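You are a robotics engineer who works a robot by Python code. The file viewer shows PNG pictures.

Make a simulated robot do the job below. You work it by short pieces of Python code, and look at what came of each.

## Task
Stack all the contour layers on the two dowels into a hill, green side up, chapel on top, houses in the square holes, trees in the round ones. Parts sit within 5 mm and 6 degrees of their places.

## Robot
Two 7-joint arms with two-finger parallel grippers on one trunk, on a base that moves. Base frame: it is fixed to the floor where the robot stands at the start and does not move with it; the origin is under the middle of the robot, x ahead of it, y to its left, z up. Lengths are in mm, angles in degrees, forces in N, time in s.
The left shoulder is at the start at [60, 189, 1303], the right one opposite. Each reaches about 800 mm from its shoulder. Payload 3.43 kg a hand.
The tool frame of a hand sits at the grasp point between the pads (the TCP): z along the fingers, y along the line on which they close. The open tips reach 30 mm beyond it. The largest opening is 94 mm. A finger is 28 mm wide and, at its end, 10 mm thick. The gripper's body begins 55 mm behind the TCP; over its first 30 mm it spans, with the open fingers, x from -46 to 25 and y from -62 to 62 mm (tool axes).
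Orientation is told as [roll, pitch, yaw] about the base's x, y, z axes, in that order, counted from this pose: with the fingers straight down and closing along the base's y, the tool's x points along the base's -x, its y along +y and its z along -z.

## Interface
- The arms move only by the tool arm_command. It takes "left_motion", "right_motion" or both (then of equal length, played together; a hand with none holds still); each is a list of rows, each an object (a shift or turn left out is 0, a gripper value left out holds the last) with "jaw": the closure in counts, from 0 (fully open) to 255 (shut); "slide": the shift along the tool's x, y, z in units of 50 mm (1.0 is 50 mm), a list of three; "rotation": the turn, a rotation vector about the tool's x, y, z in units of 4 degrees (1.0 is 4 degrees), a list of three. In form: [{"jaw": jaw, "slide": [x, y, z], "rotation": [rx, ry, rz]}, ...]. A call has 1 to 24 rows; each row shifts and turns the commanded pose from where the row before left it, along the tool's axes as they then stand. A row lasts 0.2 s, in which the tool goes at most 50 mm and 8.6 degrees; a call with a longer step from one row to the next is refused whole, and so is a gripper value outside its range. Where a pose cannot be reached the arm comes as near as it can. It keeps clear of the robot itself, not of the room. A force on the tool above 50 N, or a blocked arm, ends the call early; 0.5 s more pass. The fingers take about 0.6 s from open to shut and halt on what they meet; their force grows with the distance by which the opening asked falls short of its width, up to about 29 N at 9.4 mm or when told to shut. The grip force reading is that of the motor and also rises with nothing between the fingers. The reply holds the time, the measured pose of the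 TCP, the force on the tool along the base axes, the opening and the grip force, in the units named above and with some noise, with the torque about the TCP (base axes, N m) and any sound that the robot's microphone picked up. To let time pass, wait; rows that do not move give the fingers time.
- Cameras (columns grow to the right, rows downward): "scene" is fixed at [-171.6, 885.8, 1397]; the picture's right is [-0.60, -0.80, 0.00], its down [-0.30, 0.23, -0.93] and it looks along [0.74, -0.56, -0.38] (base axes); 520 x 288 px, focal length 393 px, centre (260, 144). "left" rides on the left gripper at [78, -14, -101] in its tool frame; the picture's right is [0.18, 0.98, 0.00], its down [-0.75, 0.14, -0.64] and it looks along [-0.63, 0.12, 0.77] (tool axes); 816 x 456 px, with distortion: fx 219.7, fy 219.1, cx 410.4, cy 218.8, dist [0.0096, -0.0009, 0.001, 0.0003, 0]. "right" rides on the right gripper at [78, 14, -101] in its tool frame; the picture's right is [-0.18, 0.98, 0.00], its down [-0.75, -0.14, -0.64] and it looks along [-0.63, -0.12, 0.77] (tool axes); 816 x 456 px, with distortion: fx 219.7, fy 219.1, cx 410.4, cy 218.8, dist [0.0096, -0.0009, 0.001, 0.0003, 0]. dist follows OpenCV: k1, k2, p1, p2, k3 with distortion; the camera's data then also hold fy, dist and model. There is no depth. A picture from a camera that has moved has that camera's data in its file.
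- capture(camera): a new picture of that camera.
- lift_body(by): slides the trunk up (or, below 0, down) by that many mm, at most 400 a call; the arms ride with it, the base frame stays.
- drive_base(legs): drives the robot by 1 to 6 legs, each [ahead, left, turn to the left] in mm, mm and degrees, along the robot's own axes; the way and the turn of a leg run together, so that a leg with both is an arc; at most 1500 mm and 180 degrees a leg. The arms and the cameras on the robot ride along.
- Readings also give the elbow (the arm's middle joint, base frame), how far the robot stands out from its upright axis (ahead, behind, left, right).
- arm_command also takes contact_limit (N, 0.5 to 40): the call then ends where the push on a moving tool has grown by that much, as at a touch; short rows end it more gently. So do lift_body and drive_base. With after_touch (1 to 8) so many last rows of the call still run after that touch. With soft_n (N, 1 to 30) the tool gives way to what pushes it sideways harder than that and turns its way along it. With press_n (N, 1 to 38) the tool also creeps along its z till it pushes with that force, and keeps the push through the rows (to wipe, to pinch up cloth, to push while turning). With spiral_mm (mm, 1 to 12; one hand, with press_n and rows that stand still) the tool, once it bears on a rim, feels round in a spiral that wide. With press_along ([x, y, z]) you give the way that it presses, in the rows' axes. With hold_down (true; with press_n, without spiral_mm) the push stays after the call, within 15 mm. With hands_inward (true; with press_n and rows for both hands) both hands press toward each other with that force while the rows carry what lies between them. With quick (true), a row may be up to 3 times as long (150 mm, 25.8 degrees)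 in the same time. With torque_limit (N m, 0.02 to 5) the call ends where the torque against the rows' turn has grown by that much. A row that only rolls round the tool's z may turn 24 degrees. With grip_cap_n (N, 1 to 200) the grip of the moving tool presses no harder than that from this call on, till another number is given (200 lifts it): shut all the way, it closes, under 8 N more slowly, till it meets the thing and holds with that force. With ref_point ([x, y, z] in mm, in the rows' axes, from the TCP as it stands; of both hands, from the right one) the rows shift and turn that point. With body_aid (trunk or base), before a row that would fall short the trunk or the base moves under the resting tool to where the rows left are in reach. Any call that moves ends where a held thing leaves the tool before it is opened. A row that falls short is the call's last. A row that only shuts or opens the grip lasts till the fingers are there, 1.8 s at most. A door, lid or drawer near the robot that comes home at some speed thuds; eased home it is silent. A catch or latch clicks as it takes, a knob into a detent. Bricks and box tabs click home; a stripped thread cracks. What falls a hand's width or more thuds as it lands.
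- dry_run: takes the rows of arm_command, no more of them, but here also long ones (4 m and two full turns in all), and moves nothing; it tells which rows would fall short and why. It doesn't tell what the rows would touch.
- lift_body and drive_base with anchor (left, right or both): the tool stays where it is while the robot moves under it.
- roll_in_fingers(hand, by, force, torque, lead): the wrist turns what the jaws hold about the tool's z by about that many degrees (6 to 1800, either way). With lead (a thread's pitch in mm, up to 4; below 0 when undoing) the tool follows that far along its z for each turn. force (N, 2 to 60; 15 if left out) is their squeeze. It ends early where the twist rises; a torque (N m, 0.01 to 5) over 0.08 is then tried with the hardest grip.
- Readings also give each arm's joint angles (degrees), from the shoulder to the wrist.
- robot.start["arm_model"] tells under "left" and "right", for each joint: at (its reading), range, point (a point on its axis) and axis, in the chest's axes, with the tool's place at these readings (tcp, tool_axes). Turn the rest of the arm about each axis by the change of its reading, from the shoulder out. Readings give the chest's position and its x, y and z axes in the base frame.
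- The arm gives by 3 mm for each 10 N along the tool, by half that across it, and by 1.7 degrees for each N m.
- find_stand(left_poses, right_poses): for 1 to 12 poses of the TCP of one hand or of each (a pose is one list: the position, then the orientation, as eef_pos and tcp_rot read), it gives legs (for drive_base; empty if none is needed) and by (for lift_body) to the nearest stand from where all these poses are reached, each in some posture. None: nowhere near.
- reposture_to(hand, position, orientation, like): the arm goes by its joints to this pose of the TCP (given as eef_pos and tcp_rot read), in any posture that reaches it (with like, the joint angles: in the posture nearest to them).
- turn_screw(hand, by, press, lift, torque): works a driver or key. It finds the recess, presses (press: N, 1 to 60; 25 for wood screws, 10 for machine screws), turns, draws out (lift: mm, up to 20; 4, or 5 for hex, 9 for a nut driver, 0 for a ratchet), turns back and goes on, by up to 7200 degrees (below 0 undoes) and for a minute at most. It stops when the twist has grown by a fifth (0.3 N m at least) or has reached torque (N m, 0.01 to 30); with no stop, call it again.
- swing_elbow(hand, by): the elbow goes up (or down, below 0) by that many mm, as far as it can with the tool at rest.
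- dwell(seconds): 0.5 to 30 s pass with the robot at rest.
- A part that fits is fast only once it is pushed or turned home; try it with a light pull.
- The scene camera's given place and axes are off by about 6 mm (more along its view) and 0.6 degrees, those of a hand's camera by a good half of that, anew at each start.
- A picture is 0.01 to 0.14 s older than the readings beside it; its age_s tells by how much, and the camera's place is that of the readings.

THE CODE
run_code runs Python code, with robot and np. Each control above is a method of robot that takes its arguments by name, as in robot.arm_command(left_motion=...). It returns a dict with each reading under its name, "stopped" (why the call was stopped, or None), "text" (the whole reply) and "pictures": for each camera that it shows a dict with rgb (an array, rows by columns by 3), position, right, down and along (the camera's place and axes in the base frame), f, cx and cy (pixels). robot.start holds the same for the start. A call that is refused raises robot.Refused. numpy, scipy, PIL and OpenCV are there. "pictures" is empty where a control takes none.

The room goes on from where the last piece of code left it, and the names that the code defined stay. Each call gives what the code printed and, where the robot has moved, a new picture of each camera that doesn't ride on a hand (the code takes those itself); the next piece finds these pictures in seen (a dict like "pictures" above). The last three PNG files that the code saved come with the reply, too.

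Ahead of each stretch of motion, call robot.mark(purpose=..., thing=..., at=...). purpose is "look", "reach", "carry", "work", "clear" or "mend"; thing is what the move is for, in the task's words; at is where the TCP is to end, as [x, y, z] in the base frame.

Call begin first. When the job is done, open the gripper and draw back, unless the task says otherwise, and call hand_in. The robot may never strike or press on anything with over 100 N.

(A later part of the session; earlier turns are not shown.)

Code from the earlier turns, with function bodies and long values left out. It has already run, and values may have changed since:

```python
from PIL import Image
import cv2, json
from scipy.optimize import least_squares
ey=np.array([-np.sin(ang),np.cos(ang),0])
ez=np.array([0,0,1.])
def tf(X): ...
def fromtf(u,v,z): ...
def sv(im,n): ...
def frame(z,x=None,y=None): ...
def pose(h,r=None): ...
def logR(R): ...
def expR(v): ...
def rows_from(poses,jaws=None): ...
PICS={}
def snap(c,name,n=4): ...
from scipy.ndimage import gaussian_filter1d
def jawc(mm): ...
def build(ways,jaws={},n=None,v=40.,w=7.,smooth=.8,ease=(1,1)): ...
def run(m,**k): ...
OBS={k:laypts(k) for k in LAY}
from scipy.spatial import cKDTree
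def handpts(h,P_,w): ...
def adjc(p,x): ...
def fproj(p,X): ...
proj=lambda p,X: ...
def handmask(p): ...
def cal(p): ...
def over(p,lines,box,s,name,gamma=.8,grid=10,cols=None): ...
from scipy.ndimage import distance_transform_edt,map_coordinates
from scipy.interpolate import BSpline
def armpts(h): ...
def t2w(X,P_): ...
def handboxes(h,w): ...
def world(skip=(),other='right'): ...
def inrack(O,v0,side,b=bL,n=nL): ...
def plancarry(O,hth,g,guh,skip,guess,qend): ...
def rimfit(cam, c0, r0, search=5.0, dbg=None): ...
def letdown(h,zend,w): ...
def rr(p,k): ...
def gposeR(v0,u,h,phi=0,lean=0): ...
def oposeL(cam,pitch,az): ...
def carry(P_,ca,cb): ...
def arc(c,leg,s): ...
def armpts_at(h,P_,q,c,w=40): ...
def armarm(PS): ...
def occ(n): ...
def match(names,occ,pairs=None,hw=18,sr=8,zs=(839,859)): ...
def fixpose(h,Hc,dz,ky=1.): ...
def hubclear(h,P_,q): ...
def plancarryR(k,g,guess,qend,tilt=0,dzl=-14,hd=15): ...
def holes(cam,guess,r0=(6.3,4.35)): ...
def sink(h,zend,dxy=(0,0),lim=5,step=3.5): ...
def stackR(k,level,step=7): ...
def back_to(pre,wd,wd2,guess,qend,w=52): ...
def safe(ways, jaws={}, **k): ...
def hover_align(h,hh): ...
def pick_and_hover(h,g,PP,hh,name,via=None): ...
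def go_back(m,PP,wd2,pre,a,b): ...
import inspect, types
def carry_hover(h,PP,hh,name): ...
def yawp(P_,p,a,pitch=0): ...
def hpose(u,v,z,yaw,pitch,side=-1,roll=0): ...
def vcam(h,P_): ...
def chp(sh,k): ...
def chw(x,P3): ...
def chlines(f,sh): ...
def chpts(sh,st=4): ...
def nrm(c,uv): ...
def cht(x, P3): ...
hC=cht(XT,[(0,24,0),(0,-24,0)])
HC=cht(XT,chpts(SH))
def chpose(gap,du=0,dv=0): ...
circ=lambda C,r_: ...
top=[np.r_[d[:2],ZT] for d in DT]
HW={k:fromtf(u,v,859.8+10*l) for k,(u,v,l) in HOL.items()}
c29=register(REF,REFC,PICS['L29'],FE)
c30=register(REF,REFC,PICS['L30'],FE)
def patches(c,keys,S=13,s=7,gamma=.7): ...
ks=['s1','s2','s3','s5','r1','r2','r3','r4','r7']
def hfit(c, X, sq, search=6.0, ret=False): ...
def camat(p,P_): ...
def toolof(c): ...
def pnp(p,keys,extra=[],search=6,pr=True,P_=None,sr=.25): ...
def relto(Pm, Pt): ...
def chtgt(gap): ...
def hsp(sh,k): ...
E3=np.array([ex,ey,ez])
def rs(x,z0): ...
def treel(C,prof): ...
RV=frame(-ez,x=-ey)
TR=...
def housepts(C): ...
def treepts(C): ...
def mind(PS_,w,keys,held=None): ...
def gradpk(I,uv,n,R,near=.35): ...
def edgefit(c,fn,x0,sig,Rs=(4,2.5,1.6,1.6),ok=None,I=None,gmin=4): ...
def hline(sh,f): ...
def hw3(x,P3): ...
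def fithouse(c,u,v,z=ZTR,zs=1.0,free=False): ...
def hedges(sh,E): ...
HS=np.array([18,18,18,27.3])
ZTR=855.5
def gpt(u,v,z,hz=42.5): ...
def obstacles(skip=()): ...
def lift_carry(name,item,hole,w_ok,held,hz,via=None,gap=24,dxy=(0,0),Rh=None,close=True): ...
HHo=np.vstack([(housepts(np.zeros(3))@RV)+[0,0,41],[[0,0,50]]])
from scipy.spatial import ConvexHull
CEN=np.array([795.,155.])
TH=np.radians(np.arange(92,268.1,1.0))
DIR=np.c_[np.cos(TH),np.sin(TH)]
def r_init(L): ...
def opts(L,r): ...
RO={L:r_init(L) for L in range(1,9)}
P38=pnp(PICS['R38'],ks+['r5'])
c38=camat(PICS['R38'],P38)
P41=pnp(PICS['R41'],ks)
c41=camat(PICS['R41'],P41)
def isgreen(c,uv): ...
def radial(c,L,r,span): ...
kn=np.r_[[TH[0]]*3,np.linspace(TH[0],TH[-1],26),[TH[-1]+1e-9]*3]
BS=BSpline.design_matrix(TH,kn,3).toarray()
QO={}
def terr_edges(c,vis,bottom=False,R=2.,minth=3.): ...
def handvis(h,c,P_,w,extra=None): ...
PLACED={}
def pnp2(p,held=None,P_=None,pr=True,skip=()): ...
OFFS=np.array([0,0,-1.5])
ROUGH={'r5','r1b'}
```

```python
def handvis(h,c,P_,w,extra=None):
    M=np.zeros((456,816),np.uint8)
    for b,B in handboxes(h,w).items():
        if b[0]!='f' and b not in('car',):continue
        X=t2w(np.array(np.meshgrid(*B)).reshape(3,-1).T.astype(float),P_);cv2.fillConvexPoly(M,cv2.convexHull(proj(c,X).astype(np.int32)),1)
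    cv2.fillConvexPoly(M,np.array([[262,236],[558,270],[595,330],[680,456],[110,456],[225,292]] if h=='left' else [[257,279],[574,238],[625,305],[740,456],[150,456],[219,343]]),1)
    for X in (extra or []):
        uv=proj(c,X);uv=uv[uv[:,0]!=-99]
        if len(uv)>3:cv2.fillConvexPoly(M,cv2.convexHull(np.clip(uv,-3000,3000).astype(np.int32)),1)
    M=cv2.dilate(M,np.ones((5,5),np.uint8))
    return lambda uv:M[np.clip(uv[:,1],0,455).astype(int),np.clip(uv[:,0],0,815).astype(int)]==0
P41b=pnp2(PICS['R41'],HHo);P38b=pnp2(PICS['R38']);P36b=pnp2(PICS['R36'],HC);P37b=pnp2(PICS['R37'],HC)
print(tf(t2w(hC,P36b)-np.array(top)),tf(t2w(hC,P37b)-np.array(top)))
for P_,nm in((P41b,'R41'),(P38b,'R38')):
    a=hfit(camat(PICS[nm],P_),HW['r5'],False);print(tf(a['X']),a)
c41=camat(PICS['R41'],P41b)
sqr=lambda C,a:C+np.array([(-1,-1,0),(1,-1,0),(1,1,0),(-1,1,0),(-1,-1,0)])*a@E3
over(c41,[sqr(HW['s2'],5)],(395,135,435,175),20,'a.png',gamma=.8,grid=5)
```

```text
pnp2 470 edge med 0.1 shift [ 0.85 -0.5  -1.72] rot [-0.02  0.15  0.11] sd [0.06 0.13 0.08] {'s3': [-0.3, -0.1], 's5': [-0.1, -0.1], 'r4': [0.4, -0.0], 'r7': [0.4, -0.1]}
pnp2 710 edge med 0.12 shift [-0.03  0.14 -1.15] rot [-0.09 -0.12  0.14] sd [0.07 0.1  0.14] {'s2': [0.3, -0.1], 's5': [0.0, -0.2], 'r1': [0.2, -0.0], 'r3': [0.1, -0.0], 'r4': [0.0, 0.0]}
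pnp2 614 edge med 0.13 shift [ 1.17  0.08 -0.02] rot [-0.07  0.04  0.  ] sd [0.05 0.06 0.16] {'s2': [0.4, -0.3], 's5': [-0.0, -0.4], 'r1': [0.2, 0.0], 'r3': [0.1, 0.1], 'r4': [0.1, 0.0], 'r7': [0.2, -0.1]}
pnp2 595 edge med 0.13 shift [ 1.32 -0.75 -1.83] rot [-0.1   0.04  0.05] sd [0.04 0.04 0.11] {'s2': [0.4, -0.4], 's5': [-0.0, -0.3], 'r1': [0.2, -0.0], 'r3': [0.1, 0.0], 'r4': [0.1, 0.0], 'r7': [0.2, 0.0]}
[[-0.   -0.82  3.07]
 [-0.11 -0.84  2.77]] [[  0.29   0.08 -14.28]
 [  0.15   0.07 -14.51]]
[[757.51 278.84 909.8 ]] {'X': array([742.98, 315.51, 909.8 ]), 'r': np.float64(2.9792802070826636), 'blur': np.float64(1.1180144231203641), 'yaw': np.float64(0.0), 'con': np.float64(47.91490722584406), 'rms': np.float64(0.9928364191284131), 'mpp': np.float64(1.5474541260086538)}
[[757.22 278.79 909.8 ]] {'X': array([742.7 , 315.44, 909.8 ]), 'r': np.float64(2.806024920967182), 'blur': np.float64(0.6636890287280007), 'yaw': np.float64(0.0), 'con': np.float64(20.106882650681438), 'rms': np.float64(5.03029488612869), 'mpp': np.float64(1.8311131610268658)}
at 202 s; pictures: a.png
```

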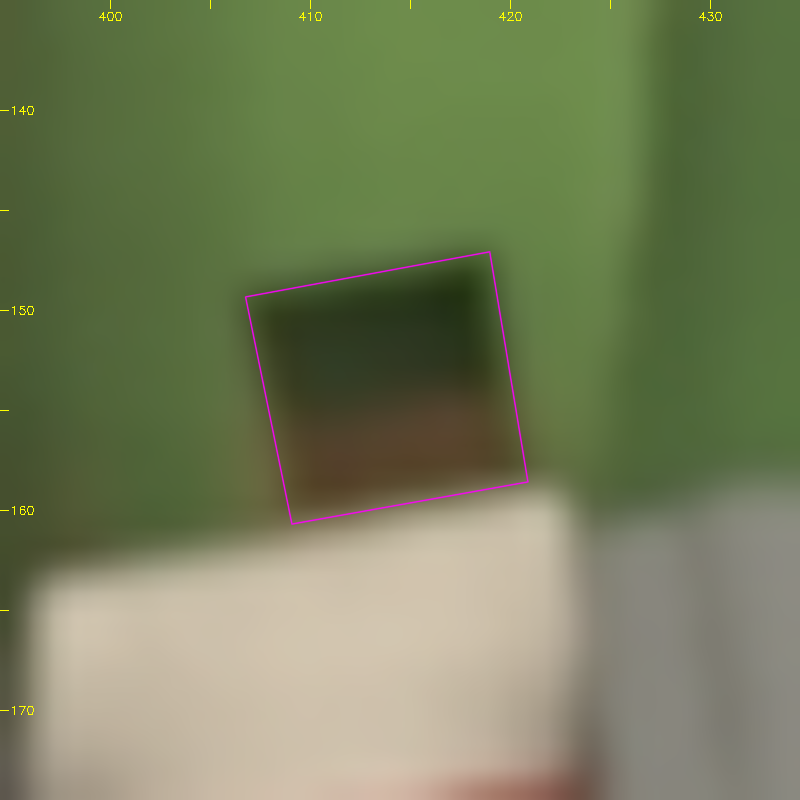

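```python
HW['r5']=fromtf(757.4,278.8,909.8)
def regleft(p,Pr=None,wr=20,held=None,pr=True,c0=None):
    c0=c0 or cal(p);c0=dict(c0);c0['rgb']=p['rgb'];PLh=pose('left',p['r']);I=p['rgb'].astype(np.float32);x=np.zeros(6)
    ext=[OBS[k] for k in PLACED.values()]
    if Pr is not None:ext+=[handpts('right',Pr,wr)[::3]]+([t2w(held,Pr)] if held is not None else [])
    if Pr is not None:ext=ext[:len(PLACED)]+[t2w(np.array(np.meshgrid(*B)).reshape(3,-1).T.astype(float),Pr) for b,B in handboxes('right',wr).items() if b[0]=='f']+([t2w(held,Pr)] if held is not None else [])
    for R in (3,2,1.5,1.5):
        c=adjc(c0,x);vis=handvis('left',c0,PLh,30,ext);X=[];Tn=[];W=[]
        for L in range(1,9):
            O=opts(L,RO[L]);T_=np.gradient(O,axis=0);T_/=np.linalg.norm(T_,axis=1)[:,None];d=O-c['position'];az=np.arctan2(d[:,1],d[:,0]);j=az.argmin()
            No=np.cross(T_,ez);No*=np.sign((No[:,:2]*(O-fromtf(*CEN,0))[:,:2]).sum(1))[:,None];front=((No*d).sum(1)/np.linalg.norm(d,axis=1)<-.25)&QO[L]
            if L<=3:
                X+=[O[front]];Tn+=[T_[front]];W+=[np.full(front.sum(),.35)]
                if L>1:X+=[O[front]-ez*10];Tn+=[T_[front]];W+=[np.full(front.sum(),.35)]
            if L>=4:X+=[O[j]-np.outer([2.5,3.5,4.5,5.5,6.5],ez)];Tn+=[np.tile(ez,(5,1))];W+=[np.full(5,1.)]
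        X=np.vstack(X);Tn=np.vstack(Tn);W=np.concatenate(W);uv=proj(c,X);t_=proj(c,X+Tn*.2)-uv;t_/=np.linalg.norm(t_,axis=1)[:,None];n=np.c_[-t_[:,1],t_[:,0]]
        k=vis(uv)&(uv[:,1]>4)&(uv[:,1]<300);X,n,uv,W=X[k],n[k],uv[k],W[k];d,g=gradpk(I,uv,n,R);W=W*np.clip(g/10,0,1);tg=(uv*n).sum(1)+d
        s=least_squares(lambda y:np.r_[((proj(adjc(c0,y),X)*n).sum(1)-tg)*W/.3,y[:3]/1.5,y[3:]/.15],x,loss='soft_l1');x=s.x
    c=adjc(c0,x);c['rgb']=p['rgb'];e=(proj(c,X)*n).sum(1)-tg
    if pr:print('left reg',len(X),x.round(2),'med',np.median(abs(e)).round(2),'sil',e[W>.5].round(1)[2::5])
    return c
cl=regleft(PICS['L41'],P41b,17,HHo)
over(cl,[sqr(HW['s2'],5),circ(HW['r1'],3.3),circ(HW['r2'],3.3),sqr(HW['s1'],5),circ(HW['r3'],3.3)],(420,0,530,260),5,'a.png',gamma=.6,cols=[(255,0,255)]*9)
def htool(x,P3): # house points (u,v,z like) in the tool frame; x = base centre, rotation
    return x[:3]+(np.atleast_2d(P3)@np.array([[0,-1,0],[-1,0,0],[0,0,-1.]]))@expR(np.radians(x[3:6])).T
def seg(A,B,k=6,a=.2,b=.8):
    A=np.array(A,float);B=np.array(B,float);return A+np.outer(np.linspace(a,b,k),B-A),np.tile((B-A)/np.linalg.norm(B-A),(k,1))
def cat(S): return np.vstack([s[0] for s in S]),np.vstack([s[1] for s in S])
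def hE_own(x):
    hr=27.3+x[8];ev=8.9-x[9]
    return cat([seg((-9,-9,0),(9,-9,0),10),seg((-9,-ev,18),(9,-ev,18),6),seg((-9,0,hr),(9,0,hr),5,.45,.8),seg((9,-9,0),(9,-9,18),4,.15,.5),seg((-9,-9,0),(-9,-9,18),3,.15,.4)])
def hE_left(x):
    a=4.5+x[6];l=8+x[7]
    return cat([seg((-9,-9,0),(-9,-9,9),5),seg((9,9,0),(9,9,9),5),seg((-a,-a,-l),(-a,-a,0),5),seg((a,a,-l),(a,a,0),5),seg((-a,-a,-l),(-a,a,-l),4),seg((-a,a,-l),(a,a,-l),4),
      seg((-9,-9,0),(-9,9,0),2,.08,.2),seg((-9,9,0),(9,9,0),3,.75,.92)])
def fit2(views,Pm,tof,x0,sig,Rs=(3,2,1.5,1.5),pr=True):
    x0=np.array(x0,float);x=x0.copy();sig=np.array(sig,float)
    for R in Rs:
        D=[]
        for c,E in views:
            X,Tn=E(x);A=t2w(tof(x,X),Pm);B=t2w(tof(x,X+Tn*.2),Pm);uv=proj(c,A);t_=proj(c,B)-uv;t_/=np.linalg.norm(t_,axis=1)[:,None];n=np.c_[-t_[:,1],t_[:,0]]
            d,g=gradpk(c['rgb'].astype(np.float32),uv,n,R);D.append((n,(uv*n).sum(1)+d,np.clip(g/14,0,1)*(g>4)))
        f=lambda y:[((proj(c,t2w(tof(y,E(y)[0]),Pm))*n).sum(1)-tg) for (c,E),(n,tg,w) in zip(views,D)]
        s=least_squares(lambda y:np.r_[np.concatenate([e*d[2]/.35 for e,d in zip(f(y),D)]),(y-x0)/sig],x,loss='soft_l1');x=s.x
    if pr:print('fit',x.round(2),[e.round(1).tolist() for e in f(x)])
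    return x
sig=[2,.5,1.5,1,1.5,.5,.3,1,.5,.3]
xo=fit2([(c41,hE_own)],P41b,htool,[0,-.39,41.3,0,0,0,0,0,0,0],sig)
XH=fit2([(c41,hE_own),(cl,hE_left)],P41b,htool,xo,sig)
def pegl(x,Pm):
    a=4.5+x[6];l=8+x[7];f=lambda P3:t2w(htool(x,np.array(P3,float)),Pm)
    return [f([(-a,-a,0),(-a,-a,-l),(-a,a,-l),(a,a,-l),(a,a,0)]),f([(-9,-9,18),(-9,-9,0),(-9,9,0),(9,9,0),(9,9,18)])]
over(cl,pegl(XH,P41b)+[sqr(HW['s2'],5)],(405,100,475,155),14,'b.png',gamma=.6,grid=5)
over(c41,hline(HS,lambda P3:t2w(htool(XH,P3),P41b)),(385,140,440,205),14,'c.png',gamma=.8,grid=5)
for x in (xo,XH):print('peg tip - hole',tf(t2w(htool(x,[0,0,-8-x[7]]),P41b)-HW['s2']))
```

```text
left reg 341 [-0.26  0.42  0.91 -0.02  0.03  0.01] med 0.14 sil [ 0.1 -0.1]
fit [ 0.73 -0.41 41.16  0.27  1.97 -0.11  0.    0.   -0.17  0.4 ] [[-0.1, -0.2, -0.1, -0.1, -0.1, 0.1, 0.1, 0.1, 0.0, -0.0, -0.1, 0.1, 0.1, 0.1, 0.0, 0.0, -0.1, 0.0, 0.0, 0.0, -0.1, -0.1, -0.1, 0.0, 0.1, 0.2, -0.0, -0.1]]
fit [ 0.55 -0.52 41.47  1.14  1.65 -0.13 -0.28  0.51  0.01  0.54] [[-0.0, -0.1, -0.1, -0.1, -0.1, 0.2, 0.1, 0.0, -0.0, -0.1, -0.0, 0.1, 0.0, 0.0, 0.0, -0.1, 0.0, 0.1, 0.0, 0.0, -0.1, -0.1, -0.1, -0.0, -0.0, 0.3, 0.0, -0.1], [-1.1, -1.2, -1.0, -1.2, 0.3, 0.0, -0.1, -0.1, -0.1, -0.0, 0.2, 0.5, 0.1, 0.4, -0.0, 0.3, 0.1, 0.3, -0.0, 0.3, -0.2, -0.1, 0.0, -0.2, 0.1, 0.1, 0.1, 0.2, 0.1, -0.3, -0.0, 0.2, 0.0]]
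peg tip - hole [[ 2.09 -0.67 24.03]]
peg tip - hole [[ 2.34 -0.46 23.2 ]]
at 202 s; pictures: a.png, b.png, c.png
```

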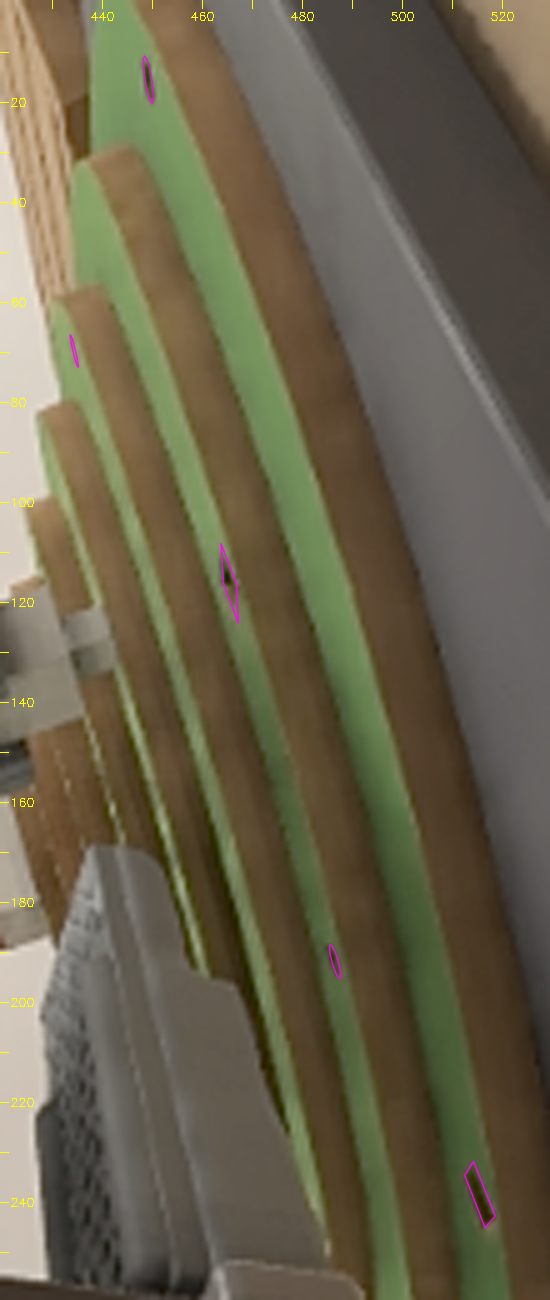

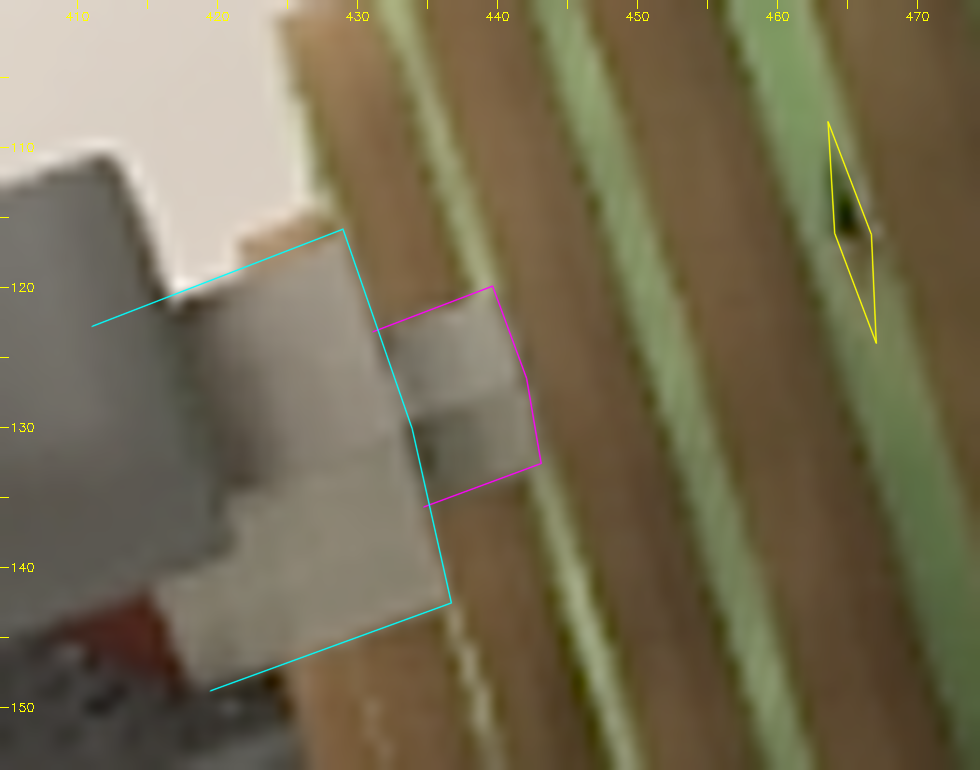

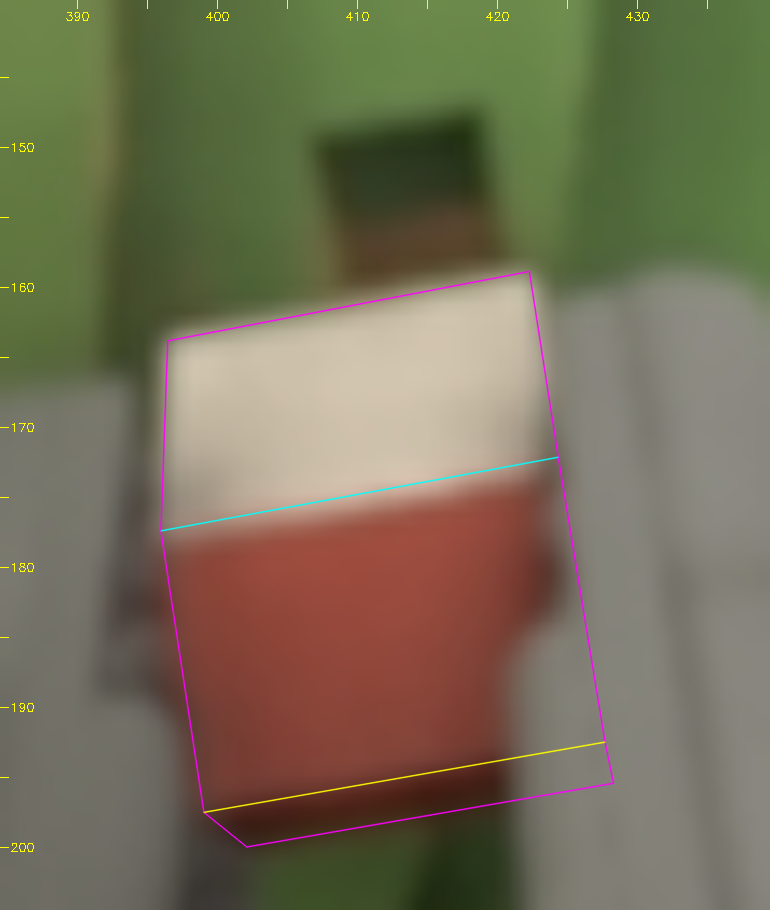

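```python
RM=frame(-ez,x=-ey)
def moveby(Pm,off,gap,yawfix=True,n=3,extra=1):
    # off: peg tip minus hole (u,v,z); bring the tip to gap over the hole, hand upright and square
    P0=pose('right');tip=P0[0]-ez*50;dR=RM@Pm[1].T if yawfix else np.eye(3)
    tg=(tip+fromtf(-off[0],-off[1],gap-off[2])+dR@(P0[0]-tip),dR@P0[1])
    way=[P0,(tg[0]+ez*(P0[0][2]-tg[0][2])*.62,tg[1]),(tg[0]+ez*(P0[0][2]-tg[0][2])*.2,tg[1]),tg]
    return run({'right_motion':rows_from(way)+[{}]*extra})
r=moveby(P41b,(2.2,-.25,23.3),2.8)
p=snap('right','R42',10);pl=snap('left','L42',12);Pm=pnp2(p,HHo);c=camat(p,Pm);cl=regleft(pl,Pm,17,HHo)
x0=[0.55,-.39,41.4,0,0,0,-.2,.6,0,.45]
xo=fit2([(c,hE_own)],Pm,htool,x0,sig);XH=fit2([(c,hE_own),(cl,hE_left)],Pm,htool,x0,sig)
for x in (xo,XH):print('peg tip - hole',tf(t2w(htool(x,[0,0,-8-x[7]]),Pm)-HW['s2']))
over(cl,pegl(XH,Pm)+[sqr(HW['s2'],5)],(425,90,485,140),16,'b.png',gamma=.6,grid=5)
```

```text
t 202.8 stopped None chest [206.1, 213.8, 1312.0]
  right [591.1, 258.7, 932.1] uvz [603.03 229.52 932.1 ] [-0.1, 0.1, 93.0] F [-0.5, 0.5, 0.9] None T [-0.02, 0.01, -0.01] w 17.0 29.1 q [-22.2, 50.7, 30.7, 92.3, -0.9, 6.2, -54.8]
  >> right joints allow a turn about the tool's z of: [220.0, -120.0]
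pnp2 425 edge med 0.11 shift [ 0.92 -1.16 -1.34] rot [-0.05  0.2   0.04] sd [0.05 0.12 0.08] {'s5': [-0.1, -0.2], 'r4': [0.4, 0.0], 'r7': [0.5, -0.1]}
left reg 318 [-0.05  0.05  1.48 -0.01  0.01 -0.02] med 0.16 sil [-0.]
fit [ 0.41 -0.43 41.39  0.05  1.25 -0.05 -0.2   0.6   0.04  0.53] [[-0.0, -0.1, -0.0, 0.0, 0.0, 0.0, 0.0, 0.0, -0.0, -0.1, -0.1, 0.1, 0.0, 0.1, 0.0, -0.0, -0.0, 0.0, -0.0, 0.0, -0.0, -0.1, -0.0, 0.1, 0.2, 0.2, -0.1, -0.2]]
fit [ 0.4  -0.48 41.33  0.29  1.01  0.06 -0.26  0.63  0.13  0.58] [[-0.1, -0.1, -0.0, 0.0, 0.0, 0.0, 0.0, -0.0, -0.0, -0.1, -0.1, 0.1, 0.0, 0.1, 0.0, 0.0, 0.0, 0.0, -0.0, 0.0, -0.0, -0.1, -0.0, 0.1, 0.2, 0.3, -0.1, -0.2], [0.4, 0.2, 0.4, 0.1, 0.1, -0.6, -0.3, 0.2, -0.2, -0.3, 0.2, -0.0, 0.3, -0.2, -0.3, -1.0, 0.2, 0.1, -0.5, -0.1, -0.2, -0.4, -0.2, -0.2, -0.0, 0.4, 0.5, 0.4, 0.2, 0.0, -0.0, -0.1, -0.1]]
peg tip - hole [[-1.34  0.43  0.97]]
peg tip - hole [[-1.26  0.47  1.  ]]
at 203 s; pictures: scene, b.png
```

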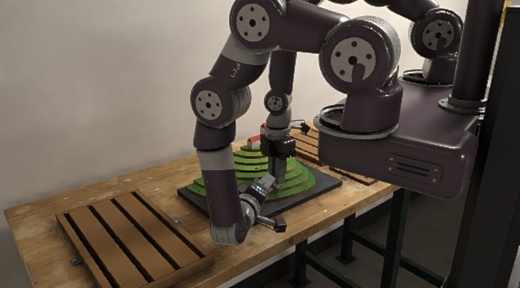

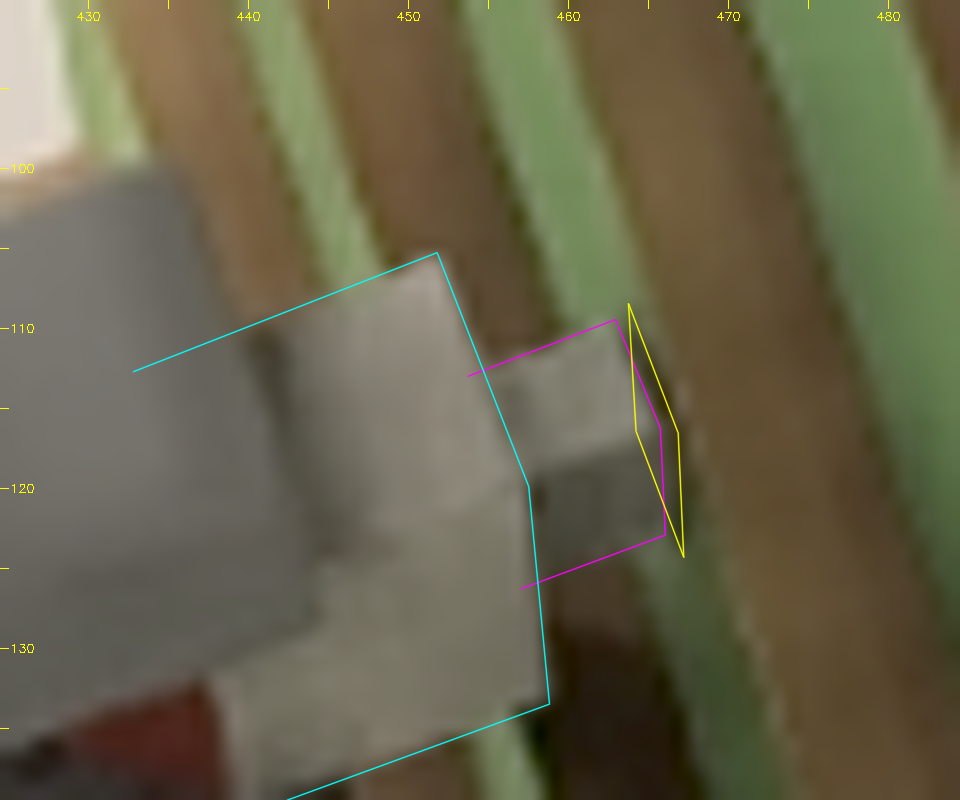

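```python
def nudge(d,extra=1):
    P0=pose('right');return run({'right_motion':rows_from([P0,(P0[0]+fromtf(*d),P0[1])])+[{}]*extra})
def tipoff(hole,x,held,tipf,n=8):
    p=snap('right','tmp',n);Pm=pnp2(p,held);off=tf(t2w(tipf(x),Pm)-HW[hole])[0];print('tip - hole',off.round(2),'tilt/yaw',np.degrees(logR(Pm[1]@RM.T)).round(2));return Pm,off,p
htip=lambda x:htool(x,[0,0,-8-x[7]])
r=nudge((1.25,-.4,.4));Pm,off,p=tipoff('s2',XH,HHo,htip)
```

```text
t 203.3 stopped None chest [206.3, 213.8, 1312.0]
  right [593.3, 256.8, 932.2] uvz [605.14 227.51 932.2 ] [-0.1, 0.1, 92.9] F [0.2, -0.5, -0.1] None T [0.02, -0.01, 0.0] w 17.0 29.1 q [-22.0, 50.7, 30.6, 92.3, -0.8, 6.3, -55.1]
  >> right joints allow a turn about the tool's z of: [220.0, -120.0]
pnp2 427 edge med 0.11 shift [-0.04  0.15 -1.22] rot [-0.04  0.2   0.11] sd [0.05 0.12 0.08] {'s5': [-0.0, -0.1], 'r4': [0.5, -0.0], 'r7': [0.6, -0.1]}
tip - hole [-0.12 -0.22  1.22] tilt/yaw [-0.14  0.1   0.21]
at 203 s; pictures: scene
```

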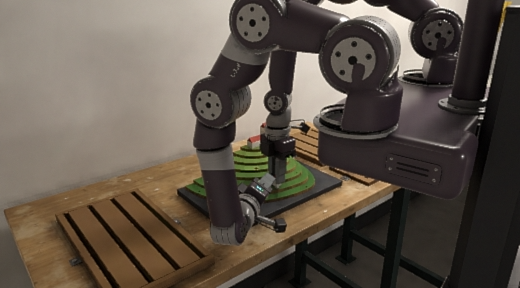

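```python
def push_in(off,depth,lim=6,corr=1.):
    P0=pose('right');d=fromtf(-off[0]*corr,-off[1]*corr,0);tot=off[2]+depth;z1=max(off[2]-.5,.3)
    zs=[z1,z1+1.7,z1+3.6]+list(np.linspace(z1+3.6,tot,3)[1:])
    return run({'right_motion':rows_from([P0]+[(P0[0]+d-ez*z,P0[1]) for z in zs])},contact_limit=lim)
r=push_in(off,8.8);Pm,off,p=tipoff('s2',XH,HHo,htip)
c=camat(p,Pm);xo=fit2([(c,hE_own)],Pm,htool,XH,sig)
pl=snap('left','L43',12);cl=regleft(pl,Pm,17,HHo);over(cl,pegl(XH,Pm)+[sqr(HW['s2'],5)],(425,90,485,140),16,'b.png',gamma=.6,grid=5)
```

```text
t 204.8 stopped None chest [206.5, 213.8, 1312.0]
  right [592.6, 257.0, 923.6] uvz [604.45 227.74 923.6 ] [-0.1, 0.1, 93.0] F [1.0, 0.0, 1.1] None T [0.01, -0.05, 0.0] w 17.0 28.8 q [-22.1, 52.2, 30.8, 91.1, -1.4, 5.6, -54.5]
  >> right joints allow a turn about the tool's z of: [220.0, -120.0]
pnp2 398 edge med 0.12 shift [ 0.31  0.13 -1.68] rot [-0.03  0.1   0.06] sd [0.04 0.12 0.08] {'s5': [-0.1, -0.4], 'r4': [0.4, 0.0], 'r7': [0.4, -0.3]}
tip - hole [-0.36  0.   -7.83] tilt/yaw [-0.13 -0.    0.26]
fit [ 0.07 -0.51 41.99  0.39  1.23 -0.   -0.26  0.63  0.17  0.56] [[0.0, -0.1, -0.0, 0.0, 0.1, 0.1, -0.0, -0.0, -0.0, -0.0, -0.1, 0.0, 0.0, 0.0, 0.0, 0.0, -0.0, 0.1, 0.0, 0.0, -0.1, -0.1, -0.0, 0.1, 0.2, 0.1, -0.2, -0.2]]
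left reg 297 [-0.1   0.1   1.35 -0.01  0.01 -0.  ] med 0.16 sil [0.]
at 205 s; pictures: scene, b.png
```

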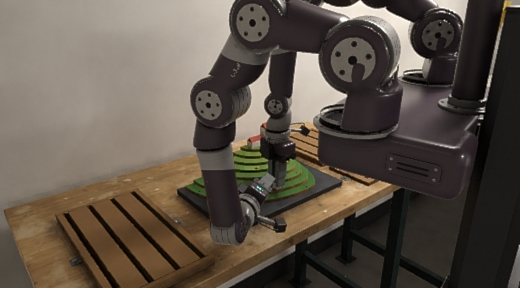

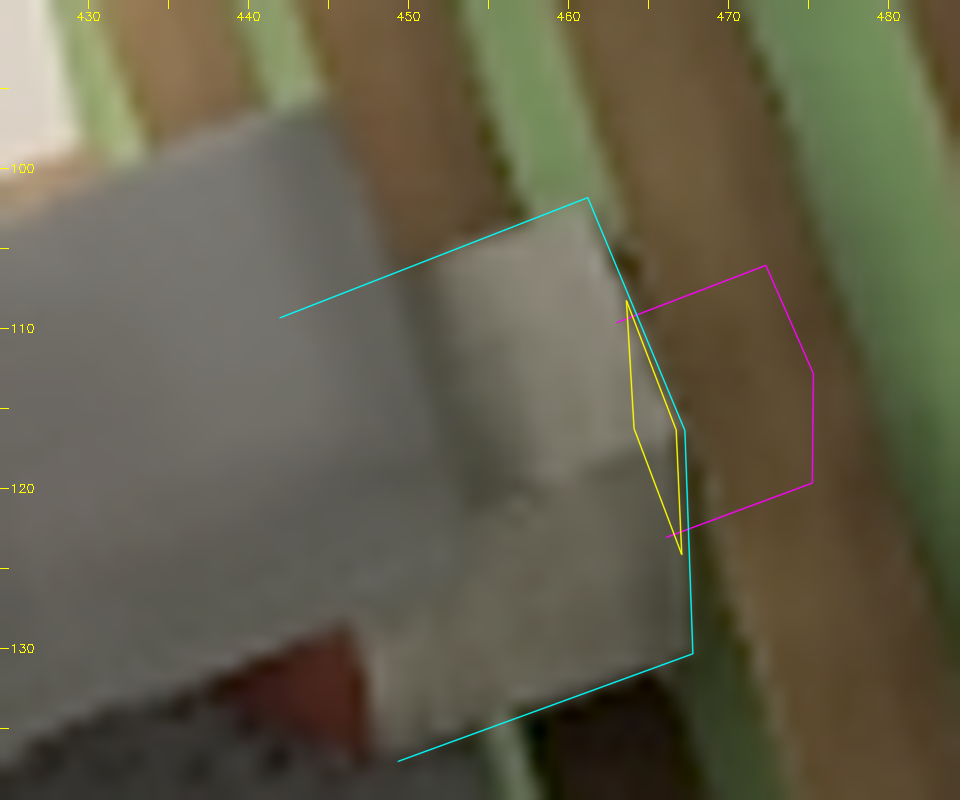

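```python
def release(name,hole,key,rise,w=31):
    P0=pose('right');up=(P0[0]+ez*rise,P0[1])
    m,PS=build({'right':[up]},n=2,ease=(1,0));m['right_motion']=[dict(jaw=jawc(w))]+m['right_motion']
    robot.mark(purpose='clear',thing=name,at=list(up[0]));r=run(m)
    PLACED[hole]='p'+hole;OBS['p'+hole]=(housepts if hole[0]=='s' else treepts)(HW[hole])
    return r
def go_tray(name,item,via,hz=33,w=33):
    pre=(fromtf(TR[item][0]-.4,TR[item][1],ZTR+42+hz),RV)
    m,PS=safe({'right':[(fromtf(*v),RV) for v in via]+[pre]},{'right':jawc(w)},smooth=.6,v=40,w=6)
    if not m:return None
    d=mind(PS['right'],w+2,obstacles());la=cKDTree(armpts('left'));d2=min(la.query(handpts('right',P_,w))[0].min() for P_ in PS['right']);print('clear',d.round(0)[::2],round(d2))
    if d.min()<6 or d2<18:return None
    robot.mark(purpose='reach',thing=name,at=list(pre[0]-ez*hz));return run(m)
def check_house(hole,name='b.png'):
    p=snap('right','chk'+hole,8);Pm=pnp2(p);c=camat(p,Pm);u,v,z=tf(HW[hole])[0];x,e,q=fithouse(c,u,v,z,zs=2);print('house - hole',(x[:3]-[u,v,z]).round(2),'yaw',x[3].round(1),round(e,2))
    uv=proj(c,HW[hole]+ez*12)[0].astype(int);over(c,hline(HS,lambda P3:HW[hole]+P3@E3),(uv[0]-45,uv[1]-40,uv[0]+45,uv[1]+40),7,name,gamma=.8,grid=5,cols=[(0,255,255)]*9)
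def see_house(item,name='a.png'):
    p=snap('right','tmp',8);c=camat(p,pose('right'));x,e,q=fithouse(c,*TR[item],ZTR,zs=2);print(item,x[:4].round(2),round(e,2))
    uv=proj(c,fromtf(*x[:3])+ez*12)[0].astype(int);over(c,hline(HS,lambda P3:hw3(x,P3)),(uv[0]-45,uv[1]-40,uv[0]+45,uv[1]+40),7,name,gamma=.8,grid=5,cols=[(0,255,255)]*9)
    return x,e
r=release('first house','s2','h1',30)
if not r['stopped']:
    check_house('s2')
    r=go_tray('second house','h2',[(590,170,968),(525,-50,965)])
    if r and not r['stopped']:xh,e=see_house('h2')
```

```text
t 206.1 stopped None chest [205.8, 213.7, 1312.0]
  right [590.3, 255.7, 952.7] uvz [602.09 226.56 952.7 ] [-0.1, 0.1, 93.0] F [-0.7, -0.3, -0.3] None T [0.02, 0.01, 0.02] w 31.4 0.1 q [-22.1, 46.8, 30.5, 95.1, -0.9, 7.5, -54.8]
  >> right joints allow a turn about the tool's z of: [220.0, -120.0]
pnp2 479 edge med 0.1 shift [ 1.    0.89 -0.63] rot [-0.04  0.16  0.06] sd [0.05 0.13 0.08] {'s5': [-0.2, -0.2], 'r4': [0.5, -0.0], 'r7': [0.5, -0.2]}
house - hole [-0.9  -1.24  3.74] yaw 1.0 0.31
clear [16. 18. 32. 46. 50. 58. 68. 78. 49. 33. 26. 24. 21.] 50
t 209.7 stopped None chest [205.6, 212.0, 1307.5]
  right [518.8, -89.7, 931.4] uvz [ 513.8  -114.94  931.4 ] [-0.1, -0.1, 92.7] F [0.1, 0.5, -0.5] None T [0.0, -0.05, -0.01] w 32.8 0.1 q [48.5, 38.6, 46.8, 105.0, -1.0, -10.6, -125.0]
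  >> right joints allow a turn about the tool's z of: [290.0, -40.0]
h2 [ 512.18 -116.15  855.99   -0.33] 0.28
at 210 s; pictures: scene, b.png, a.png
```

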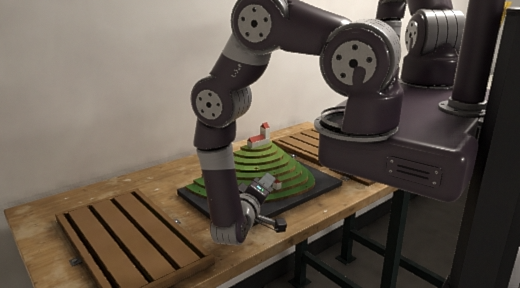

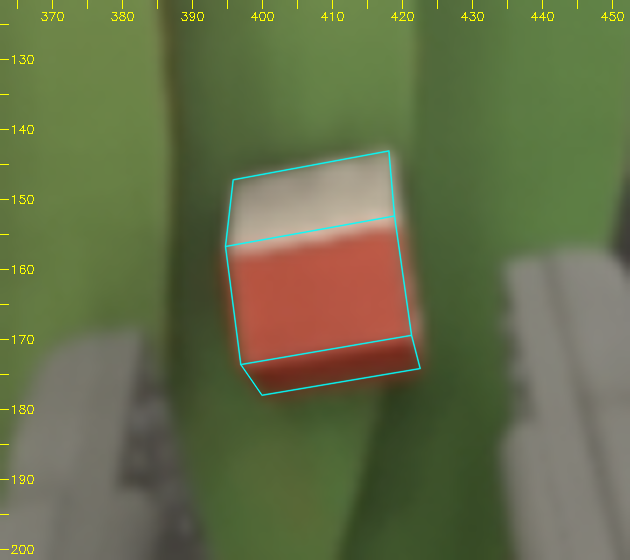

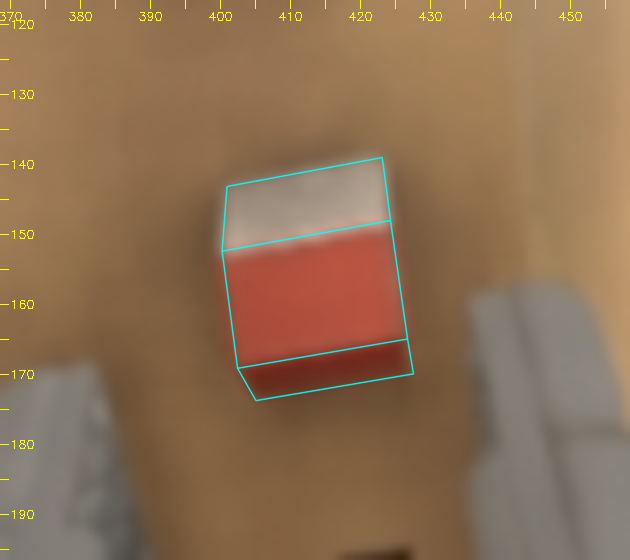

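```python
pl=snap('left','L44',12);cl=regleft(pl)
def hside(C,sh=HS):
    f=lambda *ks_:C+np.array([hsp(sh,k) for k in ks_])@E3
    return [f('b--','b-+','b++','e++','e-+','e--','b--'),f('e--','r-c','e-+'),f('r-c','r+c','e++')]
over(cl,hside(HW['s2']),(425,95,480,145),18,'b.png',gamma=.7,grid=5,cols=[(0,255,255)]*9)
```

```text
left reg 338 [-0.96  0.3   0.89  0.04  0.02 -0.17] med 0.14 sil [-0.1  0.1  0.2  0.   0.2]
at 210 s; pictures: b.png
```

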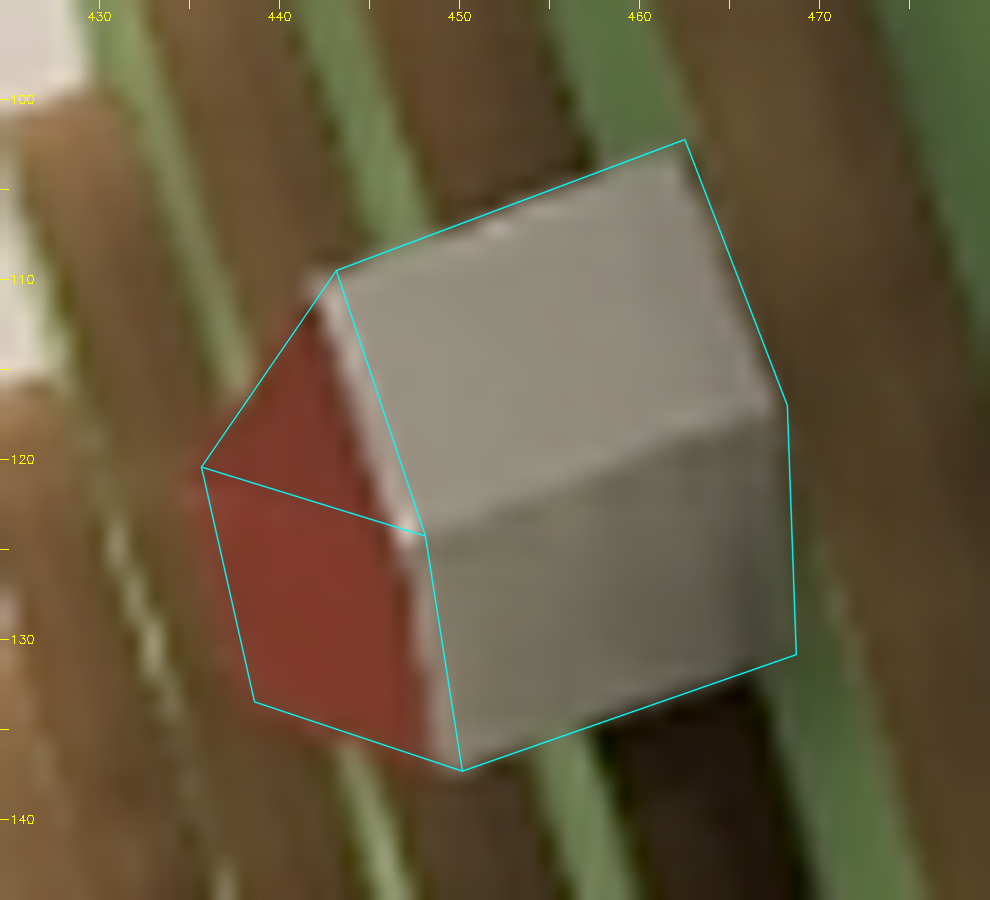

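```python
HS=np.array([18,18,19,28.])
def hE_own(x):
    hr=28+x[8];ev=8.7-x[9]
    return cat([seg((-9,-9,0),(9,-9,0),10),seg((-9,-ev,19),(9,-ev,19),6),seg((-9,0,hr),(9,0,hr),5,.45,.8),seg((9,-9,0),(9,-9,18),4,.15,.5),seg((-9,-9,0),(-9,-9,18),3,.15,.4)])
P42=pnp2(PICS['R42'],HHo,pr=False);c=camat(PICS['R42'],P42);cl=regleft(PICS['L42'],P42,17,HHo,pr=False)
sg2=[2,.5,1.5,.3,.3,.3,.3,1,1,1];x=fit2([(c,hE_own),(cl,hE_left)],P42,htool,[.5,-.4,41.4,0,0,0,-.2,.6,0,0],sg2,pr=False);print(x.round(2),tf(t2w(htip(x),P42)-HW['s2']))
HX0=np.r_[.5,-.42,41.4,0,0,0,x[6:]];sigH=[3,.3,1.5,.6,1.2,.4,.02,.02,.02,.02]
x=fit2([(c,hE_own)],P42,htool,HX0,sigH,pr=False);print(x.round(2),tf(t2w(htip(x),P42)-HW['s2']))
xh,e=see_house('h2');ZTR=854.5
def grab_house(name,item,xh):
    z=.5*(xh[2]+ZTR);g=gpt(xh[0],xh[1]-.45*(z-xh[2]),z,42.8)
    robot.mark(purpose='reach',thing=name,at=list(g[0]))
    m,PS=safe({'right':[(g[0]+ez*14,g[1]),g]},n=4,smooth=.5);m['right_motion']+=[dict(jaw=255)];r=run(m)
    return r['stopped'] is None and 15.5<r['right_grip_width']<18.5
def see_held_house(hole,x0=None,left=True,name='b.png'):
    p=snap('right','tmpR',10);Pm=pnp2(p,HHo);c=camat(p,Pm);x0=HX0 if x0 is None else x0
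    x=fit2([(c,hE_own)],Pm,htool,x0,sigH,Rs=(4,3,2,1.5),pr=False);print('own  ',x[:6].round(2),tf(t2w(htip(x),Pm)-HW[hole])[0].round(2))
    over(c,hline(HS,lambda P3:t2w(htool(x,P3),Pm))+[sqr(HW[hole],5)],(385,135,440,205),10,'a.png',gamma=.8,grid=5,cols=[(0,255,255)]*3+[(255,0,255)])
    pl=snap('left','tmpL',12);cl=regleft(pl,Pm,17,HHo)
    if left:
        x=fit2([(c,hE_own),(cl,hE_left)],Pm,htool,np.r_[x[:3],0,0,0,x[6:]],sigH,Rs=(1.6,1.3,1.2),pr=False);print('joint',x[:6].round(2),tf(t2w(htip(x),Pm)-HW[hole])[0].round(2))
    uv=proj(cl,(t2w(htip(x),Pm)[0]+HW[hole])/2)[0].astype(int);over(cl,pegl(x,Pm)+[sqr(HW[hole],5)],(uv[0]-35,max(0,uv[1]-22),uv[0]+22,uv[1]+28),14,name,gamma=.6,grid=5)
    sv(np.hstack([np.array(Image.open('a.png'))[:700],cv2.copyMakeBorder(np.array(Image.open(name)),0,700,0,0,0)[:700]]),name);import os;os.remove('a.png')
    return Pm,x,tf(t2w(htip(x),Pm)-HW[hole])[0]
if e<.45 and grab_house('second house','h2',xh):
    r=lift_carry('second house','h2','s5',None,HHo,50,via=[(530,-55,970),(655,165,1003)],gap=20,close=False)
    if r and not r['stopped']:Pm,XH,off=see_held_house('s5')
```

```text
[ 0.33 -0.44 41.36 -0.03  0.05  0.   -0.24  0.63  0.05  0.17] [[-1.35  0.68  0.98]]
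[ 0.29 -0.44 41.49  0.03  0.12 -0.03 -0.24  0.63  0.05  0.17] [[-1.34  0.72  0.85]]
h2 [ 512.22 -115.74  854.49   -0.32] 0.26
t 211.3 stopped None chest [205.5, 211.9, 1307.5]
  right [517.8, -89.2, 896.5] uvz [ 512.82 -114.39  896.5 ] [0.0, -0.1, 92.6] F [0.0, 0.2, 0.5] None T [-0.01, 0.05, -0.04] w 17.0 29.1 q [48.7, 45.8, 47.9, 98.9, -0.7, -12.5, -125.5]
  >> right joints allow a turn about the tool's z of: [290.0, -40.0]
16 every row is in reach
clear hand 23.4 held [22. 30. 37. 36. 38. 58. 73. 72. 61. 51. 48. 39. 30. 22. 20.] left arm 109.5
t 215.3 stopped None chest [206.8, 214.5, 1307.5]
  right [678.4, 265.1, 979.7] uvz [690.54 231.64 979.7 ] [-0.1, 0.1, 93.0] F [-0.3, 0.4, 0.5] None T [0.01, -0.01, 0.0] w 17.0 29.2 q [-15.8, 50.3, 23.8, 82.1, -0.3, 23.6, -61.8]
  >> right joints allow a turn about the tool's z of: [230.0, -110.0]
pnp2 395 edge med 0.11 shift [ 0.96 -0.47 -0.98] rot [-0.04  0.06  0.06] sd [0.08 0.09 0.08] {'r2': [0.1, -0.1], 'r4': [0.0, 0.1], 'r7': [0.3, -0.0]}
own   [ 0.59 -0.37 41.11  0.02  0.27  0.04] [-2.21  1.02 19.18]
left reg 340 [-0.38  0.65  0.63  0.    0.01 -0.17] med 0.13 sil [-0.1 -0.2 -0.1  0.   0.1]
joint [ 0.41 -0.39 41.64  0.21  0.53  0.02] [-2.16  1.16 18.65]
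at 215 s; pictures: scene, b.png
```

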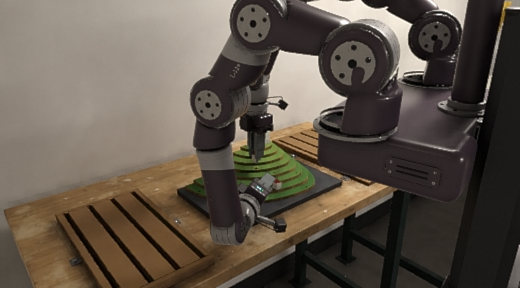

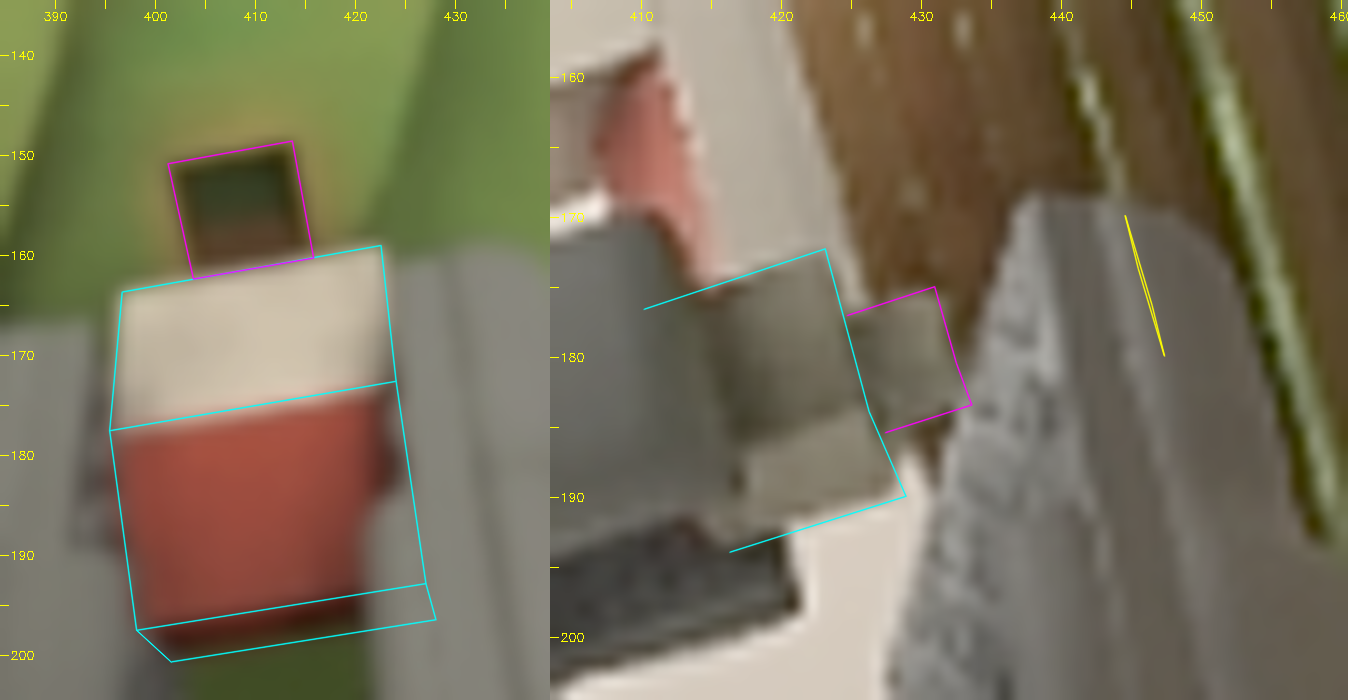

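```python
def seat(hole,Pm,off,x,held,tipf,depth,tol=.9,gap=3.,lim=6):
    r=moveby(Pm,off,gap)
    if r['stopped']:return None
    Pm,off,p=tipoff(hole,x,held,tipf)
    for k in range(2):
        if np.hypot(*off[:2])<=tol and off[2]>.4:break
        r=nudge((-off[0],-off[1],np.clip(1.6-off[2],-3,3)));Pm,off,p=tipoff(hole,x,held,tipf)
    if np.hypot(*off[:2])>tol:return None
    r=push_in(off,depth,lim);Pm,off,p=tipoff(hole,x,held,tipf);return Pm,off,p
o=seat('s5',Pm,off,XH,HHo,htip,9.2)
if o:
    Pm,off,p=o;c=camat(p,Pm);x=fit2([(c,hE_own)],Pm,htool,XH,sigH,pr=False);print('in hand',x[:6].round(2),XH[:6].round(2))
    over(c,hline(HS,lambda P3:HW['s5']+P3@E3),(385,135,440,205),10,'a.png',gamma=.8,grid=5,cols=[(0,255,255)]*3)
```

```text
t 216.8 stopped None chest [206.9, 214.6, 1307.5]
  right [680.6, 262.7, 964.1] uvz [692.62 229.14 964.1 ] [-0.1, 0.1, 92.6] F [-0.2, -1.3, 0.2] None T [0.02, 0.01, 0.01] w 17.0 28.7 q [-15.4, 53.0, 24.0, 80.1, -0.3, 22.7, -61.8]
  >> right joints allow a turn about the tool's z of: [230.0, -110.0]
pnp2 384 edge med 0.12 shift [ 1.5  -0.23 -1.88] rot [-0.09  0.12 -0.03] sd [0.06 0.06 0.07] {'r2': [-0.0, -0.0], 'r4': [0.0, 0.0], 'r7': [0.4, -0.0]}
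tip - hole [ 0.4  -1.15  2.15] tilt/yaw [-0.19  0.01 -0.23]
t 217.3 stopped None chest [207.0, 214.6, 1307.5]
  right [680.5, 263.0, 961.3] uvz [692.54 229.44 961.3 ] [-0.1, 0.1, 92.6] F [-0.7, 0.3, 0.3] None T [0.01, 0.01, 0.0] w 17.0 29.3 q [-15.5, 53.2, 24.0, 80.0, -0.4, 22.7, -61.6]
  >> right joints allow a turn about the tool's z of: [230.0, -110.0]
pnp2 385 edge med 0.12 shift [ 1.13 -0.07  0.01] rot [-0.11  0.12 -0.06] sd [0.06 0.07 0.07] {'r2': [-0.0, -0.1], 'r4': [-0.0, 0.1], 'r7': [0.3, -0.1]}
tip - hole [-0.06 -0.7   1.24] tilt/yaw [-0.2   0.01 -0.26]
t 218.6 stopped None chest [206.9, 214.6, 1307.5]
  right [680.9, 262.9, 952.0] uvz [692.93 229.32 952.  ] [0.0, 0.1, 92.6] F [0.4, 0.8, 0.1] None T [-0.02, 0.01, 0.0] w 17.0 28.5 q [-15.5, 54.8, 24.1, 78.8, -0.3, 22.2, -61.6]
  >> right joints allow a turn about the tool's z of: [230.0, -110.0]
pnp2 382 edge med 0.12 shift [ 0.52  0.51 -0.88] rot [-0.14  0.1  -0.05] sd [0.05 0.06 0.06] {'r2': [0.0, -0.2], 'r4': [-0.0, 0.1], 'r7': [0.4, -0.0]}
tip - hole [-0.34 -0.26 -8.95] tilt/yaw [-0.24  0.09 -0.25]
in hand [-0.   -0.42 42.08  0.19  0.35  0.02] [ 0.41 -0.39 41.64  0.21  0.53  0.02]
at 219 s; pictures: scene, a.png
```

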